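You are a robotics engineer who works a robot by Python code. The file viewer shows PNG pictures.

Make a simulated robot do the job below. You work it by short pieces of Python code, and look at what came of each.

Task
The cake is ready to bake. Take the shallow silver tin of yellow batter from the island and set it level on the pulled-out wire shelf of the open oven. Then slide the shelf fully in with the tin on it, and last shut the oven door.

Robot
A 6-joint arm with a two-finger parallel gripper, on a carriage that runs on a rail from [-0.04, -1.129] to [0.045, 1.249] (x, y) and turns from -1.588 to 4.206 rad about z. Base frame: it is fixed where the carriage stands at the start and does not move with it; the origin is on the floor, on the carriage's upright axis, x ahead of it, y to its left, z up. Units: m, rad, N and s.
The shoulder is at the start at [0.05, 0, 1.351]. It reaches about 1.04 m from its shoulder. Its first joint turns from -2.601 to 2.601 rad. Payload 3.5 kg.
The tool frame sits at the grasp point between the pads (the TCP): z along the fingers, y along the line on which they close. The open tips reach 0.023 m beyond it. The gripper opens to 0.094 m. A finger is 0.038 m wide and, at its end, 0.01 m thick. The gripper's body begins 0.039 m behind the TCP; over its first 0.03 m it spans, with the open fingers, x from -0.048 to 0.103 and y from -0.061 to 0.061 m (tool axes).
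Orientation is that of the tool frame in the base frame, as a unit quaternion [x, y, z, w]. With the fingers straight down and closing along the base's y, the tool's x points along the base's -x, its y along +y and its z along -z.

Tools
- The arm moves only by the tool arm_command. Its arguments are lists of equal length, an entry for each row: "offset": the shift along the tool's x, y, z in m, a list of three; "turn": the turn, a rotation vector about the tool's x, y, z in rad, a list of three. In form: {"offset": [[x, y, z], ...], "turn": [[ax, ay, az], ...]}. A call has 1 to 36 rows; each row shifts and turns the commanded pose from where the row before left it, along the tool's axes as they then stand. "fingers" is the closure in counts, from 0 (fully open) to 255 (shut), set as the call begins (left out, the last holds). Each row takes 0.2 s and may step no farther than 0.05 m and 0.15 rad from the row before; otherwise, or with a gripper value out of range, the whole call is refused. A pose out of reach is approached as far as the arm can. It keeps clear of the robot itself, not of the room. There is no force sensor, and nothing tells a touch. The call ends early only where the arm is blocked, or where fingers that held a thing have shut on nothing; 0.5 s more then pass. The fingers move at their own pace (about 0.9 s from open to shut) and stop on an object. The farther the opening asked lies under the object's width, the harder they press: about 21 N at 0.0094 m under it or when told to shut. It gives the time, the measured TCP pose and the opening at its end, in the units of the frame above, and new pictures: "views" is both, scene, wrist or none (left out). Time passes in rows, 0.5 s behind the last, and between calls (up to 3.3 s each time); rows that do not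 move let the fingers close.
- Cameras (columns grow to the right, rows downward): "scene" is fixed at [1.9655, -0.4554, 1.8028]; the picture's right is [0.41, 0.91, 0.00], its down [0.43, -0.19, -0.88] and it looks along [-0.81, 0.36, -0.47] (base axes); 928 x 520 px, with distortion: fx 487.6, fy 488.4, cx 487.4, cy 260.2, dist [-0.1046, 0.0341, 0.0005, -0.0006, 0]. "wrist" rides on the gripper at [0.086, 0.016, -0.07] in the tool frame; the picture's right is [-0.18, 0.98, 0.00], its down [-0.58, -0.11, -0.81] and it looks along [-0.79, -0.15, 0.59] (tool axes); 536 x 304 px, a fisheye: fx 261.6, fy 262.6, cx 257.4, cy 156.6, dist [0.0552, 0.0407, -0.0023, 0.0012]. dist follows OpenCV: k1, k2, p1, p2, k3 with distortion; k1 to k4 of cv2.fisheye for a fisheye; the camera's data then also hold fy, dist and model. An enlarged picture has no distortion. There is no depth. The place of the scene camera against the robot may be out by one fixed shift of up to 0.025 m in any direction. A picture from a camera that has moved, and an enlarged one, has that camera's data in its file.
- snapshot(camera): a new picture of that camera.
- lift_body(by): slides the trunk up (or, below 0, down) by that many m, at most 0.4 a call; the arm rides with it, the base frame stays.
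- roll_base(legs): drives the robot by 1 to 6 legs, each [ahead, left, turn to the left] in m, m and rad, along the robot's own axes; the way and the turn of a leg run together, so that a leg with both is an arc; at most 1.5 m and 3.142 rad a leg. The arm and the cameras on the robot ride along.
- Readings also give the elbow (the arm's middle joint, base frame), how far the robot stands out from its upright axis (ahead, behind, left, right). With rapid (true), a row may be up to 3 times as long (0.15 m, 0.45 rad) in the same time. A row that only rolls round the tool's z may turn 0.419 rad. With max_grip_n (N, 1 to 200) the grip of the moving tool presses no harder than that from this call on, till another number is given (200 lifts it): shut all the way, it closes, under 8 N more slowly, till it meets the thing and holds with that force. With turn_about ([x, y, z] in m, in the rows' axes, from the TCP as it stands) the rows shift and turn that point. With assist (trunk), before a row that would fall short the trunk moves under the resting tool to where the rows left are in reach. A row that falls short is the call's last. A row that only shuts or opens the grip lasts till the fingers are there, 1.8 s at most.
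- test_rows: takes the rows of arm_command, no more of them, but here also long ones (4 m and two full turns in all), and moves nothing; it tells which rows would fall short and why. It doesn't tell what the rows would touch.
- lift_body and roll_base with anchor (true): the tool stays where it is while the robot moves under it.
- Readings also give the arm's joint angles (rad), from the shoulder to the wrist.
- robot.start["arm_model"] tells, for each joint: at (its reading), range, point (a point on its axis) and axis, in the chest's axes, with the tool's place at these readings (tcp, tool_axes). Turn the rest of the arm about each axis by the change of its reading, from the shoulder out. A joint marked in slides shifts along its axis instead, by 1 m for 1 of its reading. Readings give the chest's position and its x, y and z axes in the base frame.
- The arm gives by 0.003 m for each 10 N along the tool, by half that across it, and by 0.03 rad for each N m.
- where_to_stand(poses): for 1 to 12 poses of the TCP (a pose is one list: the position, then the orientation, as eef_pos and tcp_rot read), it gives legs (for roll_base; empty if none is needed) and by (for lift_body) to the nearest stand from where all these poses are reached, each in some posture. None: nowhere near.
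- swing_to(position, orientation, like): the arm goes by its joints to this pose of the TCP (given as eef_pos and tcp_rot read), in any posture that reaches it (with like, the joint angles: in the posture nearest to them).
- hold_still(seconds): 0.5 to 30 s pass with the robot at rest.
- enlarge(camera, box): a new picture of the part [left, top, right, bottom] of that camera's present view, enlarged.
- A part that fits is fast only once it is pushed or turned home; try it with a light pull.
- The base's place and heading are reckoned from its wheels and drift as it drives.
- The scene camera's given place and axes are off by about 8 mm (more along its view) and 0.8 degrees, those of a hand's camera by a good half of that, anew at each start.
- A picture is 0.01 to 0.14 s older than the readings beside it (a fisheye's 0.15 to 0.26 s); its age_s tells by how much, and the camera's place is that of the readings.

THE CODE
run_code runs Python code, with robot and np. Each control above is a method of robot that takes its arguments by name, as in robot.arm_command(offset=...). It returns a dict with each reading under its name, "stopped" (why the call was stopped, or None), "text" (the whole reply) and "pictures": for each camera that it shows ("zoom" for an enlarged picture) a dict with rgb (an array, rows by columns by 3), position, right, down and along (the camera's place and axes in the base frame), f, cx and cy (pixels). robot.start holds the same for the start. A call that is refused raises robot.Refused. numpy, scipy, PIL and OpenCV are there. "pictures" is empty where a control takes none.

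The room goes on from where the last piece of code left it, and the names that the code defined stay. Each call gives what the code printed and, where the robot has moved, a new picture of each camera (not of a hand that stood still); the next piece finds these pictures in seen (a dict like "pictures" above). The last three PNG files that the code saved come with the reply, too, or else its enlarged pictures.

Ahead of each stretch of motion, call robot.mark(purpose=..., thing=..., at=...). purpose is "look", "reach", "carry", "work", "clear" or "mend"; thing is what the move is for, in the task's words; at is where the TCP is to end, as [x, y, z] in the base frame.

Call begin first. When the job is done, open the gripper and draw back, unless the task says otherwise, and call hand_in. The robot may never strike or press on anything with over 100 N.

Request:
begin()

```text
The code runs in /workdir/runs/start0.
time_s: 0.0
eef_pos: [0.5376, 0.0748, 1.1797]
tcp_rot: [-0.001, 1.0, 0.0, 0.0]
finger_gap: 0.0941
joint angles: [-0.152, 0.0, 0.059, 0.033, 0.0, -1.571, 0.152]
elbow: [0.4371, 0.0614, 1.3502]
trunk travel left (down, up): [-0.876, 0.094]
robot x, y, heading: [-0.0018, -0.002, 0.002]
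stands out: [0.586, 0.287, 1.464, 1.343]
chest position: [0.0003, 0.0002, 1.3517]
chest axes: [[1.0, 0.0, 0.0], [0.0, 1.0, 0.0], [0.0, 0.0, 1.0]]
at 0 s; pictures: scene, wrist
```

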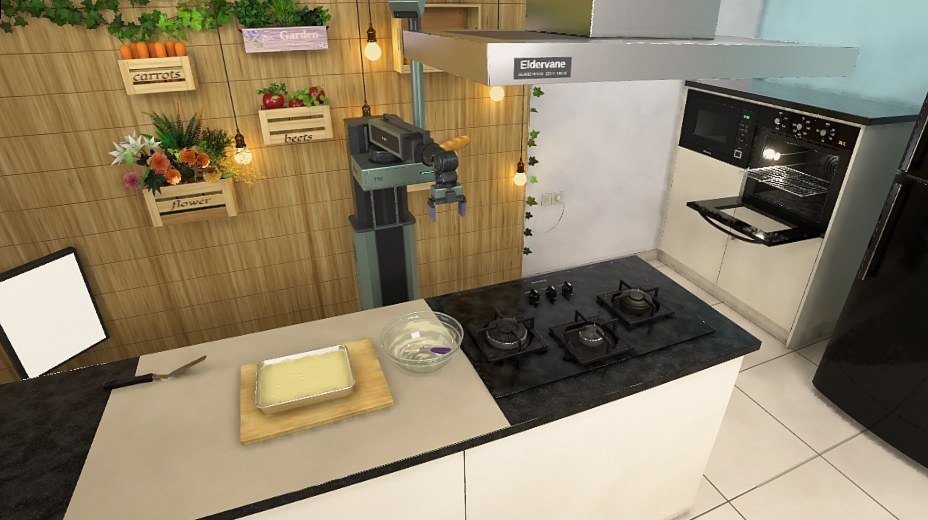

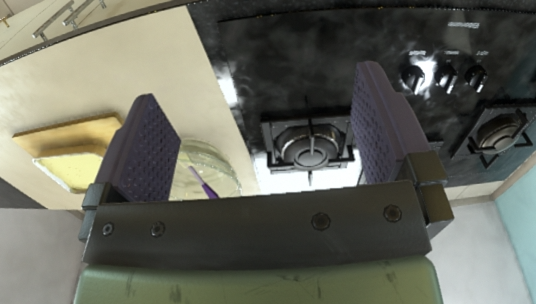

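```python
import json
for k,v in robot.start.items():
    if k!='pictures': print(k, v)
for k,v in robot.start['pictures'].items():
    print(k,{a:b for a,b in v.items() if a!='rgb'})
r=robot.enlarge(camera='scene',box=[220,320,420,460]); z_tin=r['pictures']['zoom']; print({a:b for a,b in z_tin.items() if a!='rgb'}, z_tin['rgb'].shape)
r=robot.enlarge(camera='scene',box=[670,90,880,270]); z_ov=r['pictures']['zoom']; print({a:b for a,b in z_ov.items() if a!='rgb'}, z_ov['rgb'].shape)
r=robot.enlarge(camera='scene',box=[320,90,520,260]); z_rb=r['pictures']['zoom']; print(r['text'])
```

```text
stopped None
text time_s: 0.0
eef_pos: [0.5376, 0.0748, 1.1797]
tcp_rot: [-0.001, 1.0, 0.0, 0.0]
finger_gap: 0.0941
joint angles: [-0.152, 0.0, 0.059, 0.033, 0.0, -1.571, 0.152]
elbow: [0.4371, 0.0614, 1.3502]
trunk travel left (down, up): [-0.876, 0.094]
robot x, y, heading: [-0.0018, -0.002, 0.002]
stands out: [0.586, 0.287, 1.464, 1.343]
chest position: [0.0003, 0.0002, 1.3517]
chest axes: [[1.0, 0.0, 0.0], [0.0, 1.0, 0.0], [0.0, 0.0, 1.0]]
time_s 0.0
eef_pos [0.5376, 0.0748, 1.1797]
tcp_rot [-0.001, 1.0, 0.0, 0.0]
finger_gap 0.0941
joint angles [-0.152, 0.0, 0.059, 0.033, 0.0, -1.571, 0.152]
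elbow [0.4371, 0.0614, 1.3502]
trunk travel left (down, up) [-0.876, 0.094]
robot x, y, heading [-0.0018, -0.002, 0.002]
stands out [0.586, 0.287, 1.464, 1.343]
chest position [0.0003, 0.0002, 1.3517]
chest axes [[1.0, 0.0, 0.0], [0.0, 1.0, 0.0], [0.0, 0.0, 1.0]]
arm_model {'at': [-0.15237, 0.0, 0.05952, 0.03386, 0.0, -1.5708, 0.15237], 'range': [[-2.56563, 2.56563], [0.0, 0.0], [0.0, 0.24435], [0.0, 0.24435], [-2.86234, 2.86234], [-2.00713, 2.00713], [-3.00197, 3.00197]], 'point': [[0.05, 0.0, -0.11], [0.05, 0.0, 0.0], [0.3857, 0.0515, 0.0], [0.4389, 0.0597, 0.0], [0.4389, 0.0597, 0.0], [0.5377, 0.0749, 0.0], [0.5377, 0.0748, -0.065]], 'axis': [[0.0, 0.0, -1.0], [0.0, 0.0, 0.0], [0.9884, 0.1517, 0.0], [0.9884, 0.1517, 0.0], [0.9884, 0.1517, 0.0], [0.1517, -0.9884, 0.0001], [0.0, -0.0001, -1.0]], 'slides': [False, False, True, True, False, False, False], 'tcp': [0.5377, 0.0748, -0.172], 'tool_axes': [[-1.0, 0.0, 0.0], [0.0, 1.0, -0.0001], [0.0, -0.0001, -1.0]]}
scene {'position': array([ 1.9655, -0.4554,  1.8028]), 'right': array([0.4061, 0.9138, 0.    ]), 'down': array([ 0.4297, -0.191 , -0.8825]), 'along': array([-0.8065,  0.3584, -0.4703]), 'f': 487.6, 'cx': 487.4, 'cy': 260.2, 'fy': 488.4, 'dist': array([-0.1046,  0.0341,  0.0005, -0.0006,  0.    ]), 'model': 'radial', 'age_s': 0.103}
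wrist {'position': array([0.4509, 0.0895, 1.2496]), 'right': array([1.849e-01, 9.828e-01, 5.000e-04]), 'down': array([ 0.5811, -0.1098,  0.8064]), 'along': array([ 0.7925, -0.1488, -0.5914]), 'f': 261.6, 'cx': 257.4, 'cy': 156.6, 'fy': 262.6, 'dist': array([ 0.0552,  0.0407, -0.0023,  0.0012]), 'model': 'fisheye', 'age_s': 0.206}
{'position': array([ 1.9655, -0.4554,  1.8028]), 'right': array([0.4061, 0.9138, 0.    ]), 'down': array([ 0.4297, -0.191 , -0.8825]), 'along': array([-0.8065,  0.3584, -0.4703]), 'f': 1702.7, 'cx': 1069.7, 'cy': -209.3, 'age_s': 0.103} (518, 928, 3)
{'position': array([ 1.9655, -0.4554,  1.8028]), 'right': array([0.4061, 0.9138, 0.    ]), 'down': array([ 0.4297, -0.191 , -0.8825]), 'along': array([-0.8065,  0.3584, -0.4703]), 'f': 1312.5, 'cx': -352.5, 'cy': 490.8, 'age_s': 0.103} (518, 928, 3)
2.98 times; it has an f, cx and cy of its own
at 0 s; pictures: 002_zoom.png, 003_zoom.png, 004_zoom.png
```

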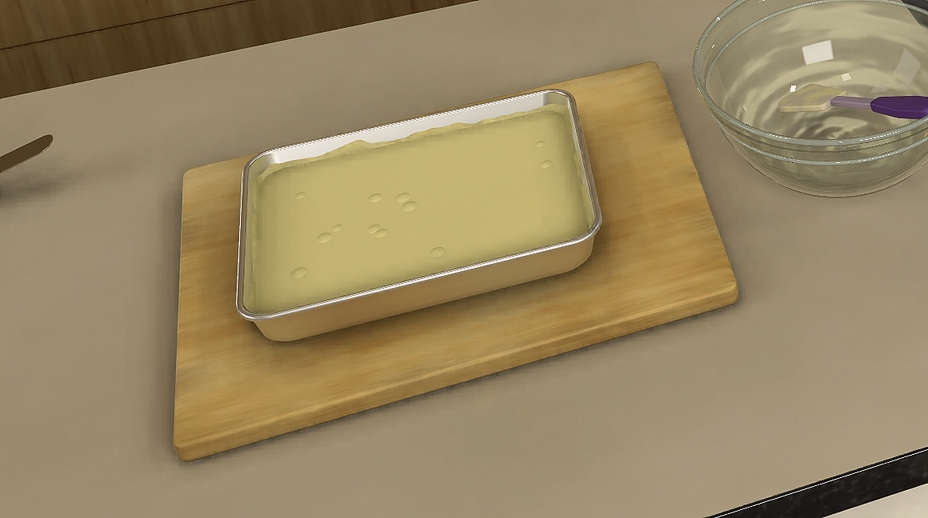

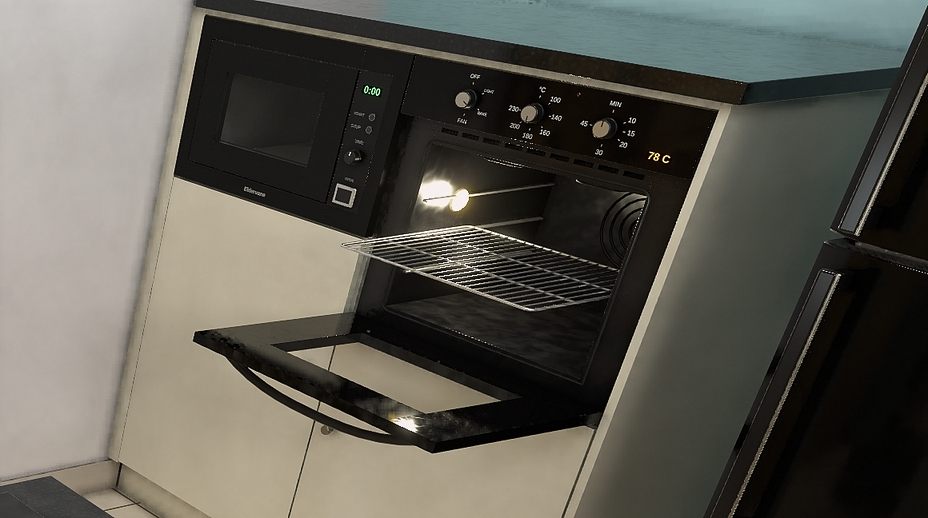

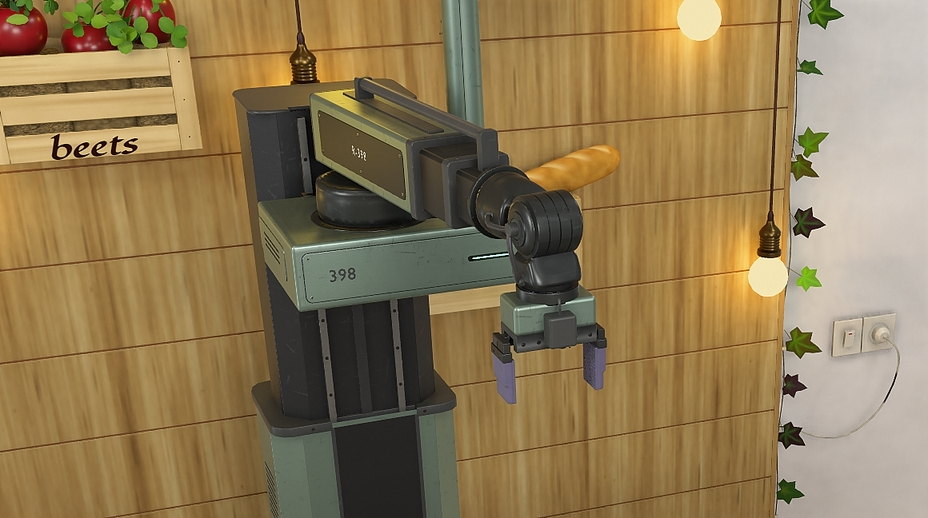

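```python
import cv2
from PIL import Image
from scipy.spatial.transform import Rotation as Rot
np.set_printoptions(precision=4,suppress=True)
def ray(c,u,v):
    m=c.get('model')
    if m=='fisheye':
        K=np.array([[c['f'],0,c['cx']],[0,c['fy'],c['cy']],[0,0,1]])
        p=cv2.fisheye.undistortPoints(np.array([[[u,v]]],float),K,np.array(c['dist'],float))[0,0]
    elif m=='radial':
        K=np.array([[c['f'],0,c['cx']],[0,c['fy'],c['cy']],[0,0,1]])
        p=cv2.undistortPointsIter(np.array([[[u,v]]],float),K,np.array(c['dist'],float),None,None,(3,100,1e-9))[0,0]
    else:
        p=[(u-c['cx'])/c['f'],(v-c['cy'])/c.get('fy',c['f'])]
    d=p[0]*np.array(c['right'])+p[1]*np.array(c['down'])+np.array(c['along'])
    return np.array(c['position'],float),d/np.linalg.norm(d)
def onz(c,u,v,z):
    o,d=ray(c,u,v); return o+d*(z-o[2])/d[2]
def proj(c,P):
    P=np.atleast_2d(np.array(P,float))-c['position']
    Q=np.stack([P@c['right'],P@c['down'],P@c['along']],1)
    m=c.get('model')
    K=np.array([[c['f'],0,c['cx']],[0,c.get('fy',c['f']),c['cy']],[0,0,1]])
    if m=='fisheye':
        r=np.hypot(Q[:,0],Q[:,1]); th=np.arctan2(r,Q[:,2]); k=c['dist']
        td=th*(1+k[0]*th**2+k[1]*th**4+k[2]*th**6+k[3]*th**8)
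        return np.stack([K[0,0]*td*Q[:,0]/r+K[0,2],K[1,1]*td*Q[:,1]/r+K[1,2]],1)
    if m=='radial':
        return cv2.projectPoints(Q,np.zeros(3),np.zeros(3),K,np.array(c['dist'],float))[0][:,0]
    return np.stack([K[0,0]*Q[:,0]/Q[:,2]+K[0,2],K[1,1]*Q[:,1]/Q[:,2]+K[1,2]],1)
def tri(obs):
    A=np.zeros((3,3));b=np.zeros(3);rs=[]
    for c,u,v in obs:
        o,d=ray(c,u,v); M=np.eye(3)-np.outer(d,d); A+=M;b+=M@o; rs.append((o,M))
    p=np.linalg.solve(A,b)
    return p,[float(np.round(np.linalg.norm(M@(p-o)),4)) for o,M in rs]
def zoom(cam,box):
    return robot.enlarge(camera=cam,box=[int(b) for b in box])['pictures']['zoom']
def info(c): return {a:b for a,b in c.items() if a!='rgb'}
S0=robot.start['pictures']['scene']; W0=robot.start['pictures']['wrist']
z_tin2=zoom('scene',[240,335,375,420])
zw0=zoom('wrist',[0,90,150,220]); print(info(zw0),zw0['rgb'].shape)
zw1=zoom('wrist',[240,40,536,220]); print(info(zw1),zw1['rgb'].shape)
```

```text
{'position': array([0.4509, 0.0895, 1.2496]), 'right': array([0.1849, 0.9828, 0.0005]), 'down': array([ 0.5811, -0.1098,  0.8064]), 'along': array([ 0.7925, -0.1488, -0.5914]), 'f': 596.8, 'cx': 792.6, 'cy': 272.8, 'age_s': 0.206} (536, 536, 3)
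{'position': array([0.4509, 0.0895, 1.2496]), 'right': array([0.1849, 0.9828, 0.0005]), 'down': array([ 0.5811, -0.1098,  0.8064]), 'along': array([ 0.7925, -0.1488, -0.5914]), 'f': 324.5, 'cx': 22.7, 'cy': 319.2, 'age_s': 0.206} (536, 536, 3)
at 0 s; pictures: 005_zoom.png, 006_zoom.png, 007_zoom.png
```

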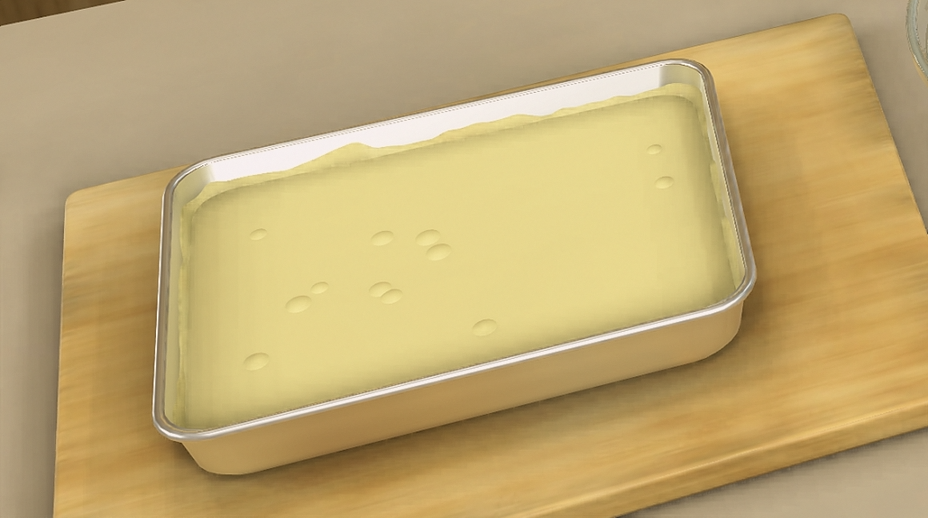

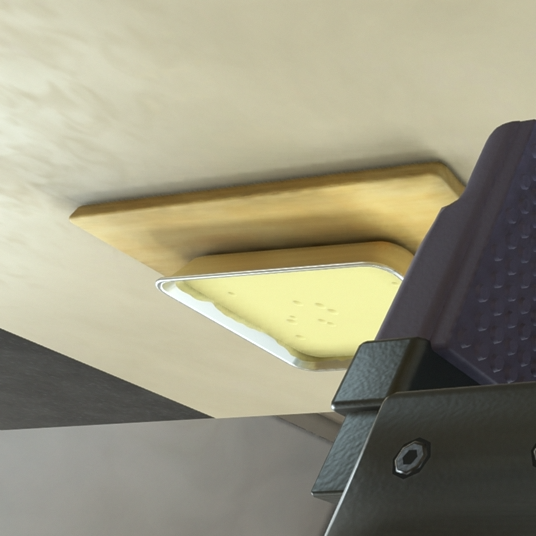

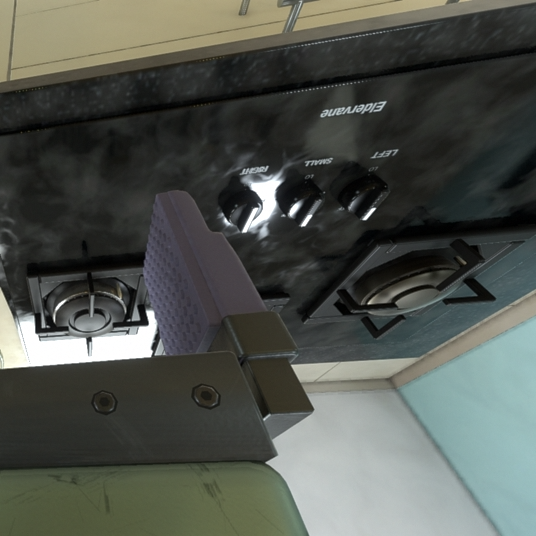

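```python
pairs=[((231,293),(258,234)),((297,302),(383,238)),((318,305),(428,237)),((331,310),(438,252)),((322,321),(381,290)),((289,320),(298,304)),((299,336),(256,361))]
for a,b in pairs: print(tri([(zw0,*a),(z_tin2,*b)]))
print('board',tri([(zw0,70,219),(z_tin,185,171)]),tri([(zw0,437,170),(z_tin,655,62)]))
for z in (0.90,0.92,0.94,0.96,0.98):
    print(z,[onz(z_tin2,*p,z)[:2] for p in [(168,168),(706,52),(760,298),(152,444)]])
zs=zoom('scene',[470,260,620,370])
zo2=zoom('scene',[735,130,850,215])
zo3=zoom('scene',[680,180,835,265])
```

```text
(array([ 0.831 , -0.5741,  0.9178]), [0.0163, 0.0163])
(array([ 0.8565, -0.5214,  0.9181]), [0.0164, 0.0164])
(array([ 0.8642, -0.5025,  0.9187]), [0.016, 0.016])
(array([ 0.8759, -0.4989,  0.918 ]), [0.0164, 0.0164])
(array([ 0.8925, -0.5247,  0.9187]), [0.0162, 0.0162])
(array([ 0.8859, -0.5597,  0.9176]), [0.0159, 0.0159])
(array([ 0.9169, -0.5778,  0.918 ]), [0.0162, 0.0162])
board (array([ 0.7314, -0.6606,  0.8913]), [0.017, 0.017]) (array([ 0.7354, -0.2847,  0.8909]), [0.0187, 0.0187])
0.9 [array([ 0.7178, -0.6264]), array([ 0.7318, -0.3714]), array([ 0.9264, -0.3796]), array([ 0.911 , -0.6355])]
0.92 [array([ 0.7454, -0.6226]), array([ 0.7591, -0.3733]), array([ 0.9495, -0.3813]), array([ 0.9344, -0.6315])]
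0.94 [array([ 0.7731, -0.6188]), array([ 0.7865, -0.3752]), array([ 0.9725, -0.383 ]), array([ 0.9577, -0.6275])]
0.96 [array([ 0.8007, -0.615 ]), array([ 0.8138, -0.377 ]), array([ 0.9955, -0.3847]), array([ 0.9811, -0.6235])]
0.98 [array([ 0.8284, -0.6112]), array([ 0.8411, -0.3789]), array([ 1.0185, -0.3863]), array([ 1.0044, -0.6195])]
at 0 s; pictures: 008_zoom.png, 009_zoom.png, 010_zoom.png
```

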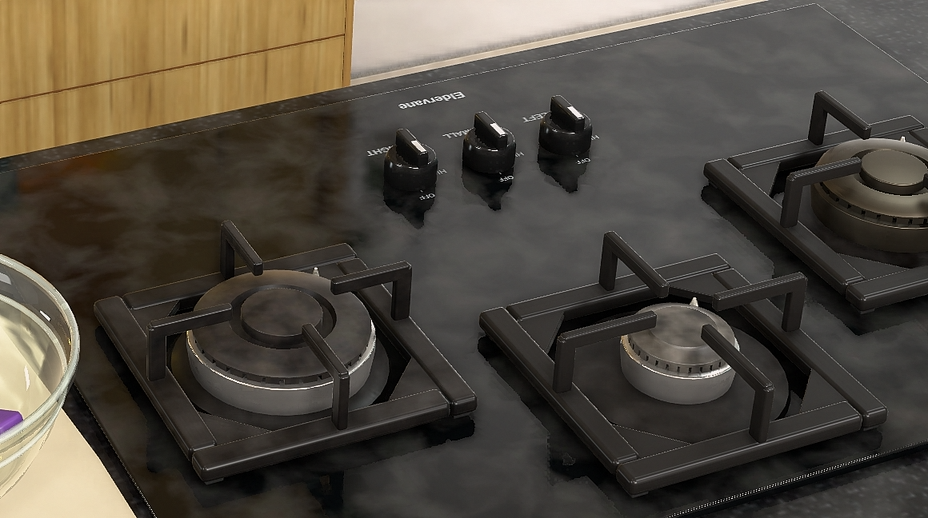

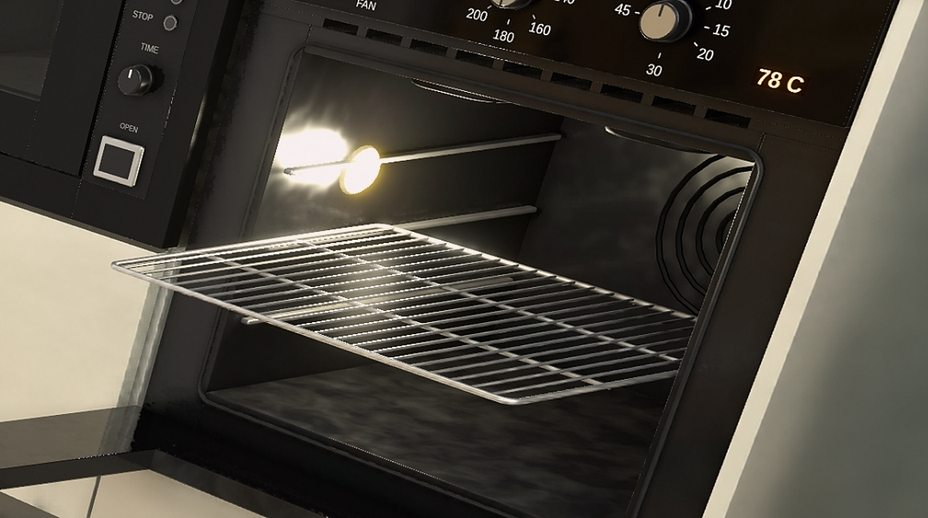

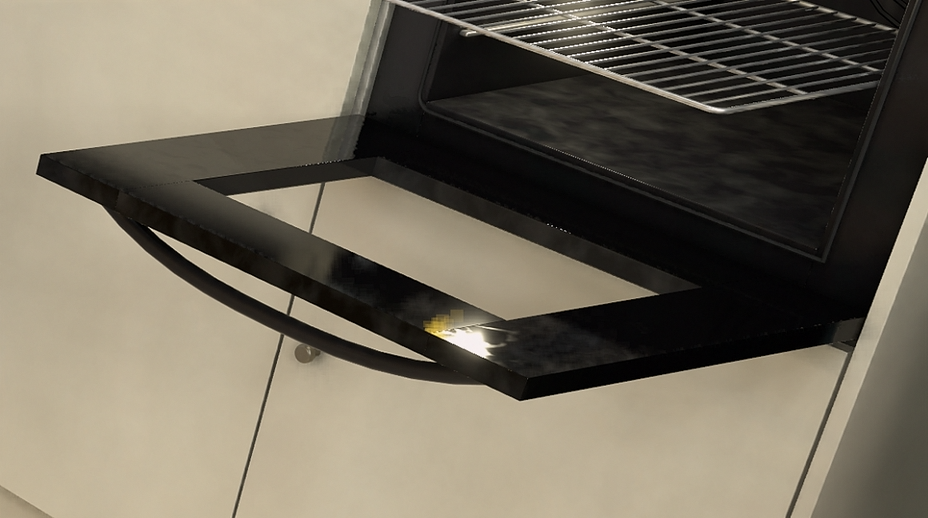

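```python
zg=zoom('scene',[400,140,500,230])
zf=zoom('scene',[640,230,860,380])
zw2=zoom('wrist',[90,30,450,240])
tcp=np.array(robot.start['eef_pos'])
for s in (-1,1):
    print(proj(zg,[tcp+[0,s*0.047,-0.023]]), proj(zw2,[tcp+[0,s*0.047,-0.023]]))
print(info(zw2))
for p in [(793,350),(659,258),(786,343),(813,385),(520,275)]: print(p,onz(S0,*p,0))
for p in [(761,342),(637,255),(425,298),(0,385),(510,427)]: print(p,onz(S0,*p,0.88))
```

```text
[[442.9958 458.8075]] [[136.9644 260.3127]]
[[591.303  433.4976]] [[371.4307 227.7125]]
{'position': array([0.4509, 0.0895, 1.2496]), 'right': array([0.1849, 0.9828, 0.0005]), 'down': array([ 0.5811, -0.1098,  0.8064]), 'along': array([ 0.7925, -0.1488, -0.5914]), 'f': 317.8, 'cx': 243.8, 'cy': 302.8, 'age_s': 0.206}
(793, 350) [0.6731 2.1378 0.    ]
(659, 258) [-0.6007  2.1944  0.    ]
(786, 343) [0.6072 2.1593 0.    ]
(813, 385) [0.9305 1.9641 0.    ]
(520, 275) [-0.8138  1.0452  0.    ]
(761, 342) [1.2311 0.8129 0.88  ]
(637, 255) [0.5931 0.8339 0.88  ]
(425, 298) [ 0.5519 -0.0676  0.88  ]
(0, 385) [ 0.5085 -1.337   0.88  ]
(510, 427) [ 1.205  -0.0563  0.88  ]
at 0 s; pictures: 011_zoom.png, 012_zoom.png, 013_zoom.png
```

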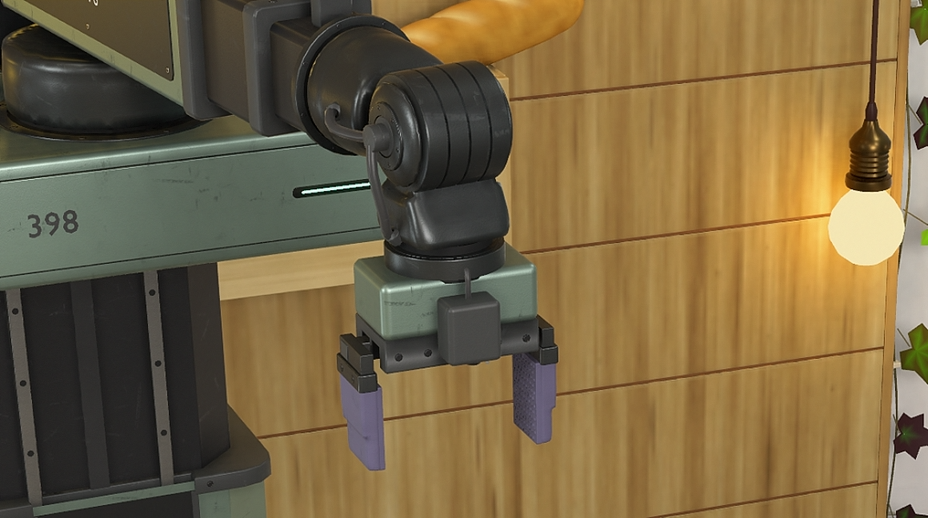

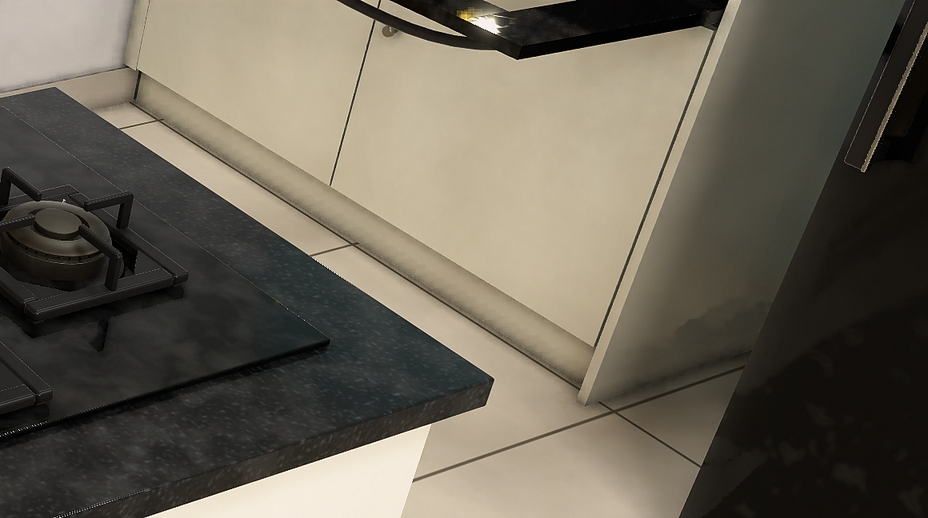

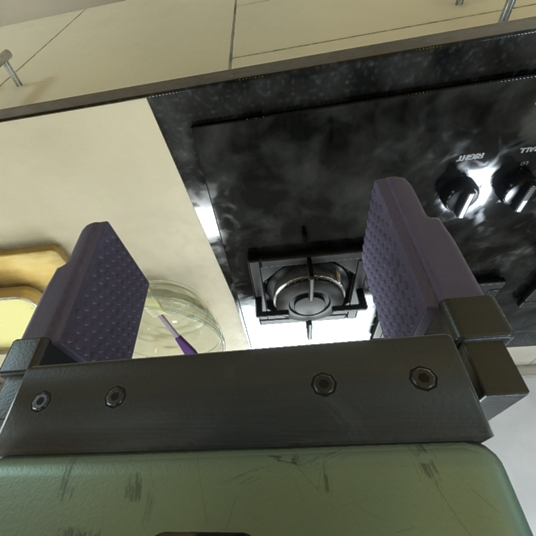

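```python
for off in ([0,0,0.03],[0,0,0.1],[0,0,0.3],[0,0,-0.08],[0,0,-0.15]):
    r=robot.test_rows(offset=[off],turn=[[0,0,0]]); print(off,r['text'])
r=robot.test_rows(offset=[[0,0,0.02]]*20,turn=[[0,0,0]]*20); print(r)
print([m for m in dir(robot) if not m.startswith('_')])
```

```text
[0, 0, 0.03] would fall short: row 1 (row 1: the arm can't take that pose from this posture; short by 0.029 m and 0.0 rad; no clear posture reaches the last pose from here; with assist the robot looks for a place from which the rows are in reach)
[0, 0, 0.1] would fall short: row 1 (row 1: the arm can't take that pose from this posture; short by 0.099 m and 0.0 rad; the last pose is in reach with the trunk moved by -0.1 m; with assist the robot looks for a place from which the rows are in reach)
[0, 0, 0.3] would fall short: row 1 (row 1: the arm can't take that pose from this posture; short by 0.299 m and 0.0 rad; the last pose is in reach with the trunk moved by -0.3 m; with assist the robot looks for a place from which the rows are in reach)
[0, 0, -0.08] would fall short: row 1 (row 1: the arm can't take that pose from this posture; short by 0.081 m and 0.0 rad; no clear posture reaches the last pose from here; with assist the robot looks for a place from which the rows are in reach)
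[0, 0, -0.15] would fall short: row 1 (row 1: the arm can't take that pose from this posture; short by 0.151 m and 0.0 rad; no clear posture reaches the last pose from here; with assist the robot looks for a place from which the rows are in reach)
{'stopped': None, 'text': "would fall short: row 1, 2, 3, 4, 5, 6, 7, 8, 9, 10, 11, 12, 13, 14, 15, 16, 17, 18, 19, 20 (row 1: the arm can't take that pose from this posture; short by 0.02 m and 0.0 rad; the last pose is in reach with the trunk moved by -0.4 m; with assist the robot looks for a place from which the rows are in reach)", 'would fall short': "row 1, 2, 3, 4, 5, 6, 7, 8, 9, 10, 11, 12, 13, 14, 15, 16, 17, 18, 19, 20 (row 1: the arm can't take that pose from this posture; short by 0.02 m and 0.0 rad; the last pose is in reach with the trunk moved by -0.4 m; with assist the robot looks for a place from which the rows are in reach)", 'pictures': {}}
['Refused', 'start']
at 0 s; pictures: scene, wrist
```

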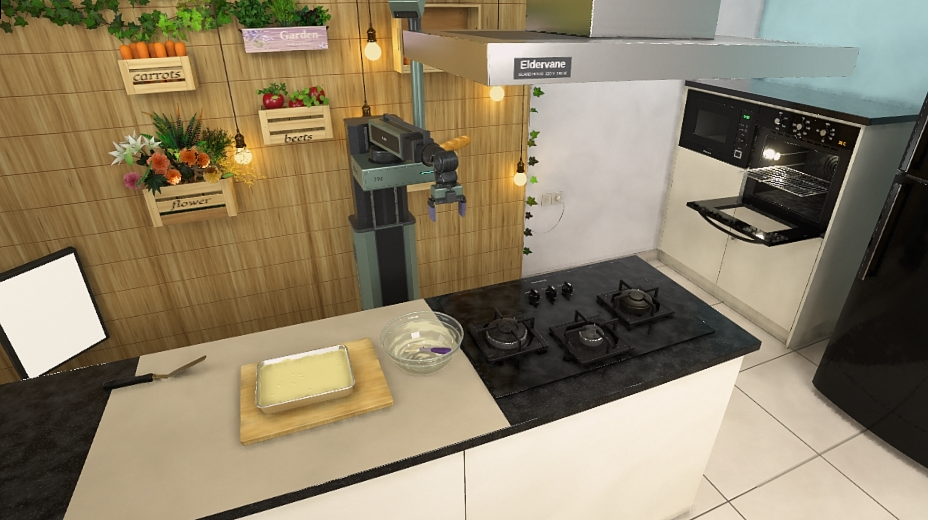

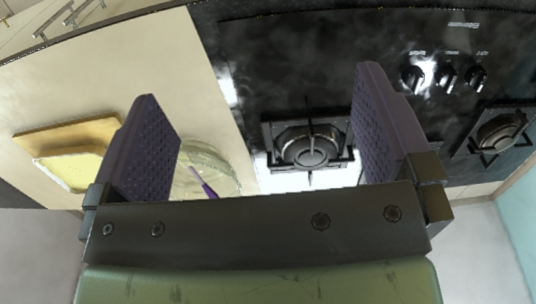

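```python
from scipy.optimize import least_squares
tiles=[zoom('scene',[x,y,x+340,y+190]) for x in (0,294,588) for y in (0,165,330)]
lsd=cv2.createLineSegmentDetector()
N=[];Ls=[]
for t in tiles:
    g=cv2.cvtColor(t['rgb'],cv2.COLOR_RGB2GRAY)
    L=lsd.detect(g)[0].reshape(-1,4)
    for l in L:
        ln=np.hypot(l[2]-l[0],l[3]-l[1])
        if ln<90: continue
        if min(l[0],l[2])>920 or max(l[0],l[2])<8 or max(l[1],l[3])<8 or min(l[1],l[3])>510: continue
        n=np.cross(ray(t,l[0],l[1])[1],ray(t,l[2],l[3])[1]); N.append(n/np.linalg.norm(n)); Ls.append(ln)
N=np.array(N);Ls=np.array(Ls);print(len(N))
x=np.array([0,0,-0.0357])
for th in (0.04,0.02,0.008,0.004):
    A=Rot.from_rotvec(x).as_matrix(); D=np.abs(N@A); k=D.argmin(1); ok=(D.min(1)<th)&(np.sort(D,1)[:,1]>0.05)
    f=lambda x:((N@Rot.from_rotvec(x).as_matrix())[np.arange(len(N)),k]*Ls/100)[ok]
    s=least_squares(f,x,loss='soft_l1',f_scale=0.001); x=s.x
    print(th,x,[int(((k==i)&ok).sum()) for i in range(3)],np.std(s.fun))
Aroom=Rot.from_rotvec(x)
Image.fromarray(tiles[6]['rgb']).save('t.png')
```

```text
312
0.04 [-0.0104 -0.0012 -0.022 ] [41, 182, 63] 0.00935550363960724
0.02 [-0.0104 -0.0012 -0.022 ] [38, 176, 61] 0.006991985117869942
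0.008 [-0.0104 -0.0012 -0.022 ] [33, 150, 58] 0.002807843729431979
0.004 [-0.0104 -0.0011 -0.022 ] [32, 147, 54] 0.0017942643173416855
at 0 s; pictures: t.png
```

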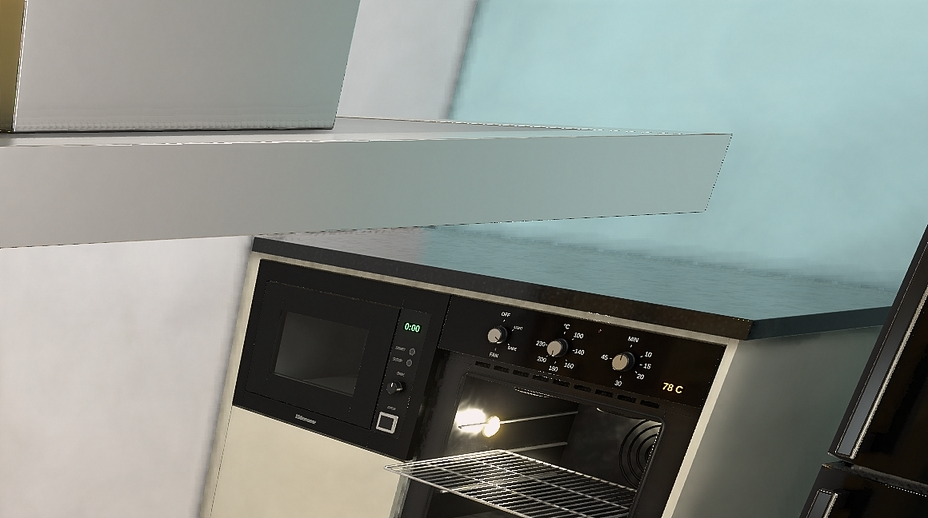

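```python
YAW=-np.arctan2(0.085,2.378)
Rc0=(Rot.from_rotvec([0,0,YAW])*Aroom.inv())
def tag(c,r):
    c['Rt']=Rot.from_quat(r['tcp_rot']).as_matrix(); c['tcp']=np.array(r['eef_pos']); return c
for c in (W0,zw0,zw1,zw2): tag(c,robot.start)
def cor(c,x):
    d=dict(c)
    if 'Rt' in c:
        R=Rot.from_rotvec(c['Rt']@x[7:10]).as_matrix(); d['position']=c['position']+c['Rt']@x[4:7]
    else:
        R=(Rot.from_rotvec([0,0,x[3]])*Rc0).as_matrix(); d['position']=c['position']+x[:3]
    for k in ('right','down','along'): d[k]=R@c[k]
    return d
tracks={}
for i,(a,b) in enumerate(pairs): tracks['b%d'%i]=[(zw0,*a),(z_tin2,*b)]
tracks['kR']=[(zs,419,147),(zw1,251,217)];tracks['kS']=[(zs,497,129),(zw1,309,213)];tracks['kL']=[(zs,575,112),(zw1,375,208)]
tracks['E']=[(zs,462,96),(zw1,381,106)];tracks['e']=[(zs,402,106),(zw1,325,114)]
known=[(zg,525,433,tcp+[0,0.047,-0.023]),(zg,359.5,459,tcp+[0,-0.057,-0.023])]
sig=np.array([.018,.018,.018,.004,.003,.003,.003,.005,.005,.005])
def BA(tracks,known,x0=None):
    names=list(tracks); x0=np.zeros(10) if x0 is None else x0
    P0=np.array([tri([(cor(c,x0),u,v) for c,u,v in tracks[n]])[0] for n in names])
    def f(p):
        x=p[:10];P=p[10:].reshape(-1,3);r=[x/sig]
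        for n,q in zip(names,P):
            for c,u,v in tracks[n]: r.append((proj(cor(c,x),q)[0]-[u,v])/(1.5 if 'Rt' in c else 2.5))
        for c,u,v,q in known: r.append((proj(cor(c,x),q)[0]-[u,v])/3)
        return np.concatenate(r)
    s=least_squares(f,np.r_[x0,P0.ravel()],x_scale=0.01)
    sd=np.sqrt(np.diag(np.linalg.inv(s.jac.T@s.jac)))
    return s.x[:10],dict(zip(names,s.x[10:].reshape(-1,3))),s,sd
X,P,s,sd=BA(tracks,known)
print(X,sd[:13],s.cost); print(P)
for z in (0.92,0.93,0.94,0.95):
    print(z,[onz(cor(z_tin2,X),*p,z)[:2] for p in [(168,168),(706,52),(760,298),(152,444)]])
fl=onz(cor(zf,X),586,405,0); print('cab corner',fl)
ex=np.array([np.cos(YAW),np.sin(YAW),0]);ey=np.array([-np.sin(YAW),np.cos(YAW),0]);ez=np.array([0,0,1.])
RM=np.stack([ex,ey,ez],1)
def onpl(c,u,v,n,k):
    o,d=ray(c,u,v); return o+d*(k-o@n)/(d@n)
for nm,p in dict(TL=(303,45),TR=(765,150),BL=(200,400)).items(): print(nm,onpl(cor(zo2,X),*p,ey,fl@ey)@RM)
for nm,p in dict(BR=(827,262),hingeR=(852,335),hingeL=(362,115)).items(): print(nm,onpl(cor(zo3,X),*p,ey,fl@ey)@RM)
```

```text
[ 0.0071  0.0097 -0.0086 -0.0005  0.0002 -0.0003 -0.0002  0.003  -0.0005
  0.0006] [0.014  0.0069 0.0061 0.0035 0.0029 0.0025 0.0021 0.0038 0.0047 0.0043
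 0.0052 0.0061 0.0041] 1.8786021516246405
{'b0': array([ 0.8275, -0.5488,  0.9186]), 'b1': array([ 0.8531, -0.4974,  0.9186]), 'b2': array([ 0.8608, -0.4789,  0.9191]), 'b3': array([ 0.8726, -0.4756,  0.9183]), 'b4': array([ 0.889 , -0.5014,  0.9188]), 'b5': array([ 0.8821, -0.5358,  0.9178]), 'b6': array([ 0.913 , -0.5544,  0.918 ]), 'kR': array([0.7423, 0.3156, 0.9173]), 'kS': array([0.7469, 0.3797, 0.9195]), 'kL': array([0.7502, 0.4479, 0.9215]), 'E': array([0.6484, 0.4115, 0.8893]), 'e': array([0.645 , 0.3593, 0.8912])}
0.92 [array([ 0.7621, -0.5848]), array([ 0.7757, -0.338 ]), array([ 0.9648, -0.3487]), array([ 0.9492, -0.5962])]
0.93 [array([ 0.776 , -0.5832]), array([ 0.7894, -0.3392]), array([ 0.9763, -0.3498]), array([ 0.961 , -0.5945])]
0.94 [array([ 0.7898, -0.5816]), array([ 0.803 , -0.3405]), array([ 0.9878, -0.3509]), array([ 0.9727, -0.5928])]
0.95 [array([ 0.8036, -0.58  ]), array([ 0.8167, -0.3417]), array([ 0.9993, -0.352 ]), array([ 0.9844, -0.5911])]
cab corner [0.6777 2.1907 0.    ]
TL [0.0685 2.2135 1.1793]
TR [0.5212 2.2135 1.1863]
BL [0.0664 2.2135 0.8064]
BR [0.5286 2.2135 0.8077]
hingeR [0.5736 2.2135 0.75  ]
hingeL [-0.0023  2.2135  0.7762]
at 0 s; pictures: none, as the robot has not moved
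```

```python
from scipy.spatial.transform import Slerp
LT=0.172
def Rtool(yaw,tilt,roll):
    # tilt: fingers lean from straight down toward heading yaw; roll 0 = as at the start
    return Rot.from_rotvec([0,0,yaw])*Rot.from_rotvec([0,-tilt,0])*Rot.from_quat([0,1,0,0])*Rot.from_rotvec([0,0,roll])
def pose(r): return np.array(r['eef_pos']),Rot.from_quat(r['tcp_rot'])
def rows(p0,R0,poses):
    off=[];tn=[]
    for p,R in poses:
        off.append(R0.inv().apply(p-p0).tolist()); tn.append((R0.inv()*R).as_rotvec().tolist()); p0,R0=p,R
    return dict(offset=off,turn=tn)
def ease(n,k=None):
    k=k or max(1,n//3)
    w=np.minimum(1,np.minimum(np.arange(1,n+1),np.arange(n,0,-1))/(k+0.5)); return np.cumsum(w)/w.sum()
def path(p0,R0,xy,R1,n,s=None):
    w0=p0-LT*R0.apply([0,0,1]); w1=np.r_[np.array(xy[:2])-LT*R1.apply([0,0,1])[:2],w0[2]]
    sl=Slerp([0,1],Rot.concatenate([R0,R1])); out=[]
    for t in (ease(n) if s is None else s):
        R=sl(min(t,1.0)); out.append((w0+(w1-w0)*t+LT*R.apply([0,0,1]),R))
    return out
def chk(rw):
    print('max step',np.linalg.norm(rw['offset'],axis=1).max(),np.linalg.norm(rw['turn'],axis=1).max(),len(rw['turn']))
    print(robot.test_rows(**rw)['text'])
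last=robot.start
Rg=Rtool(-0.06,np.radians(15),-np.pi/2); print(Rg.as_matrix())
ps=path(*pose(last),[0.795,-0.463],Rg,17); rw=rows(*pose(last),ps); chk(rw); print(ps[-1][0])
```

```text
[[-0.06   -0.9642  0.2584]
 [-0.9982  0.0579 -0.0155]
 [-0.     -0.2588 -0.9659]]
max step 0.04917917039274954 0.12259898802617686 17
would fall short: row 16 (row 16: the arm is stretched; short by 0.009 m and 0.017 rad; another posture of the arm reaches the last pose; with assist the robot looks for a place from which the rows are in reach)
[ 0.795  -0.463   1.1856]
at 0 s; pictures: scene, wrist
```

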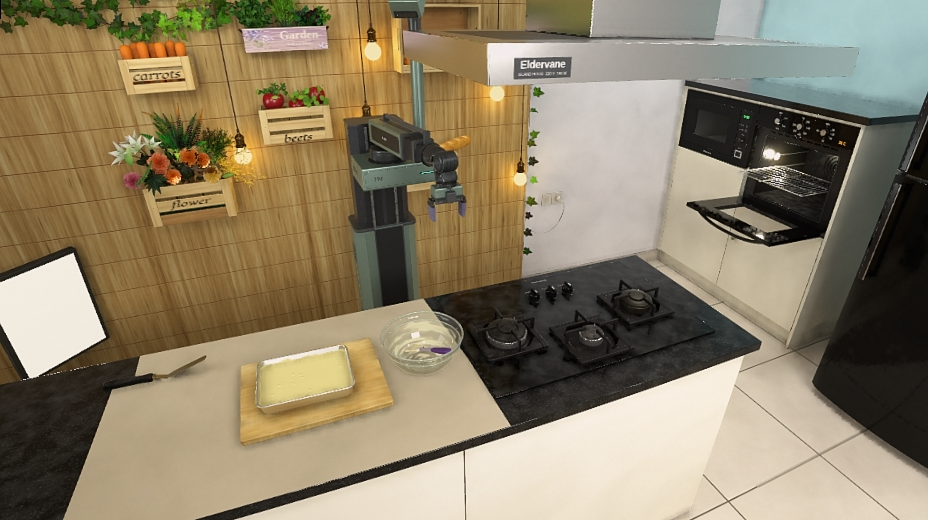

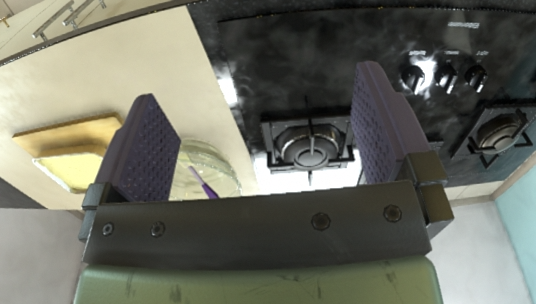

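```python
u=np.array([0.9884,0.1517,0]); p0,R0=pose(last)
for d in (0.30,0.33,0.35,0.37,0.39,-0.03,-0.06,-0.09):
    n=12
    rw=rows(p0,R0,[(p0+u*d*t,R0) for t in ease(n)])
    print(round(0.4934+d,3),robot.test_rows(**rw)['text'])
ps=path(*pose(last),[0.795,-0.463],Rg,24); rw=rows(*pose(last),ps); chk(rw)
print(robot.where_to_stand(poses=[[0.795,-0.463,0.945,*Rg.as_quat()]])['text'])
```

```text
0.793 every row is in reach
0.823 every row is in reach
0.843 every row is in reach
0.863 every row is in reach
0.883 would fall short: row 12 (row 12: joint 2, 3 at its end (1 is at the shoulder); short by 0.011 m and 0.0 rad; no clear posture reaches the last pose from here; with assist the robot looks for a place from which the rows are in reach)
0.463 every row is in reach
0.433 every row is in reach
0.403 would fall short: row 12 (row 12: joint 2, 3 at its end (1 is at the shoulder); short by 0.004 m and 0.0 rad; no clear posture reaches the last pose from here; with assist the robot looks for a place from which the rows are in reach)
max step 0.03710150228663658 0.09270553347823562 24
would fall short: row 16, 20 (row 16: the arm can't take that pose from this posture; short by 0.024 m and 0.07 rad; another posture of the arm reaches the last pose; with assist the robot looks for a place from which the rows are in reach)
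legs: None
by: None
at 0 s; pictures: scene, wrist
```

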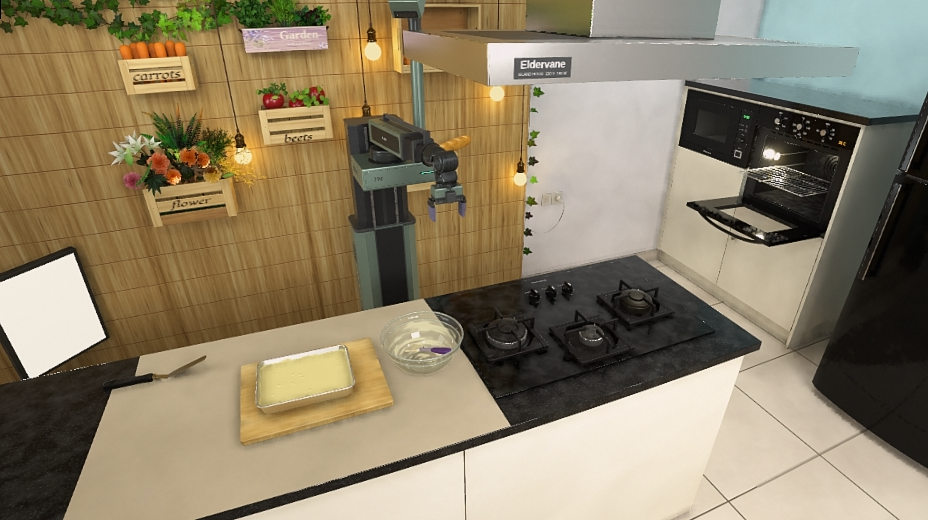

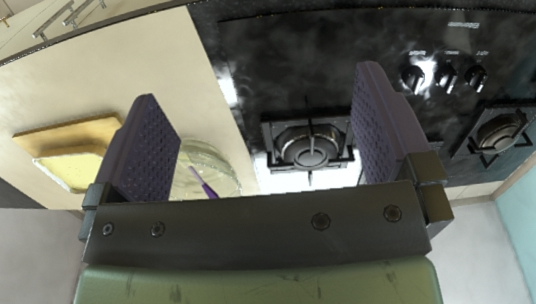

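```python
def ik(p,R,sh=np.array([0.05,0,0]),hd=0):
    w=p-LT*R.apply([0,0,1]); d=w-sh; yaw=np.arctan2(d[1],d[0]); rad=np.hypot(d[0],d[1])
    Rl=Rot.from_rotvec([0,0,-yaw])*R; z=Rl.apply([0,0,1])
    q6=-np.arccos(z[0]); q5=np.arctan2(z[1],-z[2])
    Rb=Rot.from_rotvec([q5,0,0])*Rot.from_rotvec([0,-(q6+np.pi/2),0])*Rot.from_quat([0,1,0,0])
    q7=(Rb.inv()*Rl).as_rotvec()[2]
    return np.array([-(yaw-hd),rad,q5,q6,q7,w[2]])
for p,R in ps[12:]: print(ik(p,R))
for nm,R1,xy in [('same',Rg,[0.795,-0.463]),('notilt',Rtool(-0.06,0,-np.pi/2),[0.75,-0.463]),('other',Rtool(-0.06,np.radians(15),np.pi/2),[0.795,-0.463]),('noroll',Rtool(-0.06,np.radians(15),0),[0.795,-0.463])]:
    for n in (18,20,24):
        rw=rows(*pose(last),path(*pose(last),xy,R1,n)); print(nm,n,robot.test_rows(**rw)['text'][:130])
```

```text
[ 0.3553  0.6475 -0.006  -1.414  -1.1994  1.3517]
[ 0.394   0.6714  0.0081 -1.3983 -1.3309  1.3517]
[ 0.43    0.6962  0.0244 -1.3842 -1.4603  1.3517]
[ 0.4634  0.7219  0.0425 -1.3721 -1.5876  1.3517]
[ 0.4928  0.7468  0.061  -1.3625 -1.7057  1.3517]
[ 0.5169  0.7691  0.0781 -1.3556 -1.8078  1.3517]
[ 0.5364  0.7885  0.0932 -1.351  -1.8943  1.3517]
[ 0.552   0.8049  0.1062 -1.348  -1.9659  1.3517]
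[ 0.564   0.8182  0.1167 -1.3462 -2.0227  1.3517]
[ 0.5728  0.8282  0.1247 -1.3452 -2.0651  1.3517]
[ 0.5785  0.8349  0.13   -1.3446 -2.0932  1.3517]
[ 0.5813  0.8383  0.1327 -1.3444 -2.1072  1.3517]
same 18 would fall short: row 16 (row 16: the arm can't take that pose from this posture; short by 0.021 m and 0.052 rad; another posture 
same 20 would fall short: row 14 (row 14: the arm can't take that pose from this posture; short by 0.01 m and 0.035 rad; another posture o
same 24 would fall short: row 16, 20 (row 16: the arm can't take that pose from this posture; short by 0.024 m and 0.07 rad; another postu
notilt 18 would fall short: row 16 (row 16: the arm can't take that pose from this posture; short by 0.011 m and 0.035 rad; another posture 
notilt 20 would fall short: row 14 (row 14: the arm can't take that pose from this posture; short by 0.01 m and 0.017 rad; another posture o
notilt 24 would fall short: row 16 (row 16: the arm can't take that pose from this posture; short by 0.024 m and 0.07 rad; another posture o
other 18 would fall short: row 14 (row 14: the arm can't take that pose from this posture; short by 0.01 m and 0.017 rad; another posture o
other 20 would fall short: row 14 (row 14: the arm can't take that pose from this posture; short by 0.011 m and 0.035 rad; another posture 
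other 24 would fall short: row 16 (row 16: the arm can't take that pose from this posture; short by 0.025 m and 0.07 rad; another posture o
noroll 18 would fall short: row 14 (row 14: the arm can't take that pose from this posture; short by 0.012 m and 0.0 rad; another posture of
noroll 20 would fall short: row 16, 20 (row 16: the arm can't take that pose from this posture; short by 0.022 m and 0.0 rad; another postur
noroll 24 would fall short: row 16, 20 (row 16: the arm can't take that pose from this posture; short by 0.025 m and 0.017 rad; another post
at 0 s; pictures: scene, wrist
```

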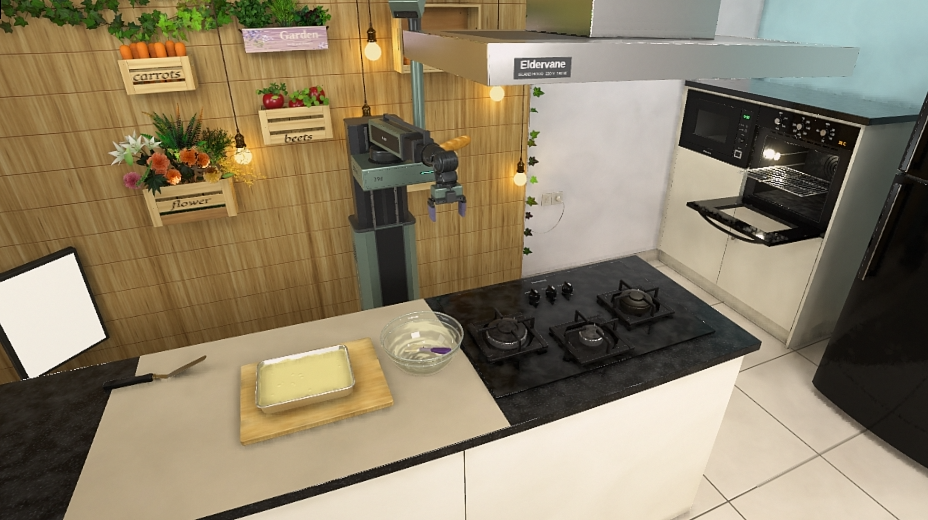

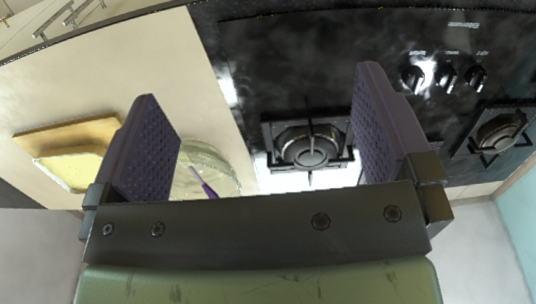

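```python
for n in (1,2,4,8,13,14,15,16,19,21,22,28,36):
    for nm,s_ in (('lin',np.arange(1,n+1)/n),('ease',None)):
        rw=rows(*pose(last),path(*pose(last),[0.795,-0.463],Rg,n,s_)); print(nm,n,round(np.linalg.norm(rw['offset'],axis=1).max(),3),robot.test_rows(**rw)['text'][:140])
```

```text
lin 1 0.596 every row is in reach
ease 1 0.596 every row is in reach
lin 2 0.306 every row is in reach
ease 2 0.306 every row is in reach
lin 4 0.155 would fall short: row 4 (row 4: the arm is stretched; short by 0.012 m and 0.035 rad; another posture of the arm reaches the last pose; with
ease 4 0.182 every row is in reach
lin 8 0.078 would fall short: row 8 (row 8: the arm can't take that pose from this posture; short by 0.024 m and 0.07 rad; another posture of the arm re
ease 8 0.096 every row is in reach
lin 13 0.048 every row is in reach
ease 13 0.065 would fall short: row 10, 11 (row 10: the arm can't take that pose from this posture; short by 0.045 m and 0.122 rad; another posture of the
lin 14 0.044 every row is in reach
ease 14 0.059 would fall short: row 10, 11, 12 (row 10: the arm can't take that pose from this posture; short by 0.047 m and 0.122 rad; another posture of
lin 15 0.041 every row is in reach
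ease 15 0.058 would fall short: row 10, 11 (row 10: the arm can't take that pose from this posture; short by 0.019 m and 0.052 rad; another posture of the
lin 16 0.039 would fall short: row 16 (row 16: the arm can't take that pose from this posture; short by 0.024 m and 0.07 rad; another posture of the arm 
ease 16 0.053 would fall short: row 11 (row 11: the arm can't take that pose from this posture; short by 0.034 m and 0.087 rad; another posture of the arm
lin 19 0.033 would fall short: row 16 (row 16: the arm can't take that pose from this posture; short by 0.011 m and 0.035 rad; another posture of the arm
ease 19 0.045 would fall short: row 16 (row 16: the arm can't take that pose from this posture; short by 0.018 m and 0.052 rad; another posture of the arm
lin 21 0.03 would fall short: row 16, 20 (row 16: the arm can't take that pose from this posture; short by 0.01 m and 0.017 rad; another posture of the 
ease 21 0.042 would fall short: row 16, 20 (row 16: the arm can't take that pose from this posture; short by 0.022 m and 0.052 rad; another posture of the
lin 22 0.028 would fall short: row 16, 20 (row 16: the arm can't take that pose from this posture; short by 0.018 m and 0.052 rad; another posture of the
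ease 22 0.04 would fall short: row 16, 20 (row 16: the arm can't take that pose from this posture; short by 0.024 m and 0.07 rad; another posture of the 
lin 28 0.022 every row is in reach
ease 28 0.031 would fall short: row 16, 20, 28 (row 16: the arm can't take that pose from this posture; short by 0.031 m and 0.07 rad; another posture of 
lin 36 0.017 every row is in reach
ease 36 0.025 would fall short: row 16, 28 (row 16: the arm can't take that pose from this posture; short by 0.013 m and 0.035 rad; another posture of the
at 0 s; pictures: scene, wrist
```

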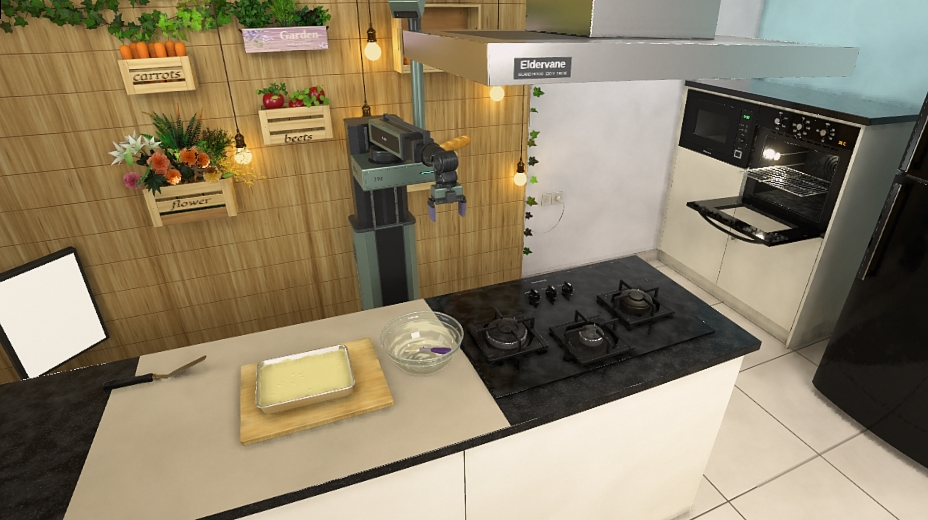

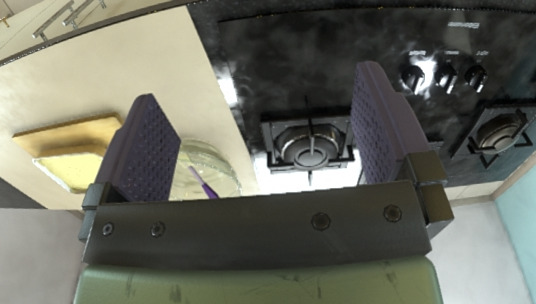

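```python
n=15
ps=path(*pose(last),[0.795,-0.463],Rg,n,np.arange(1,n+1)/n); rw=rows(*pose(last),ps)
robot.mark(purpose='reach',thing='silver tin of batter',at=[0.795,-0.463,0.945])
last=robot.arm_command(**rw,fingers=120); print(last['text']); r1=last
def wz(box):
    return tag(zoom('wrist',box),last)
w1a=wz([120,0,400,200])
s1=zoom('scene',[230,220,370,330])
```

```text
time_s: 1.9
eef_pos: [0.6527, -0.1761, 1.1813]
tcp_rot: [-0.331, 0.941, -0.045, 0.045]
finger_gap: 0.05
joint angles: [0.279, 0.0, 0.115, 0.091, -0.021, -1.445, -0.953]
elbow: [0.5366, -0.1392, 1.3496]
out of reach, approached as far as the arm can: row 7 (row 7: the arm can't take that pose from this posture; short by 0.011 m and 0.017 rad)
joints allow a turn about the tool's z of: [3.84, -1.92]
trunk travel left (down, up): [-0.876, 0.094]
robot x, y, heading: [-0.0018, -0.002, 0.002]
stands out: [0.698, 0.287, 1.463, 1.343]
chest position: [0.0, 0.0005, 1.3521]
chest axes: [[1.0, 0.0, 0.0002], [0.0, 1.0, -0.0002], [-0.0002, 0.0002, 1.0]]
at 2 s; pictures: scene, wrist, 084_zoom.png, 085_zoom.png
```

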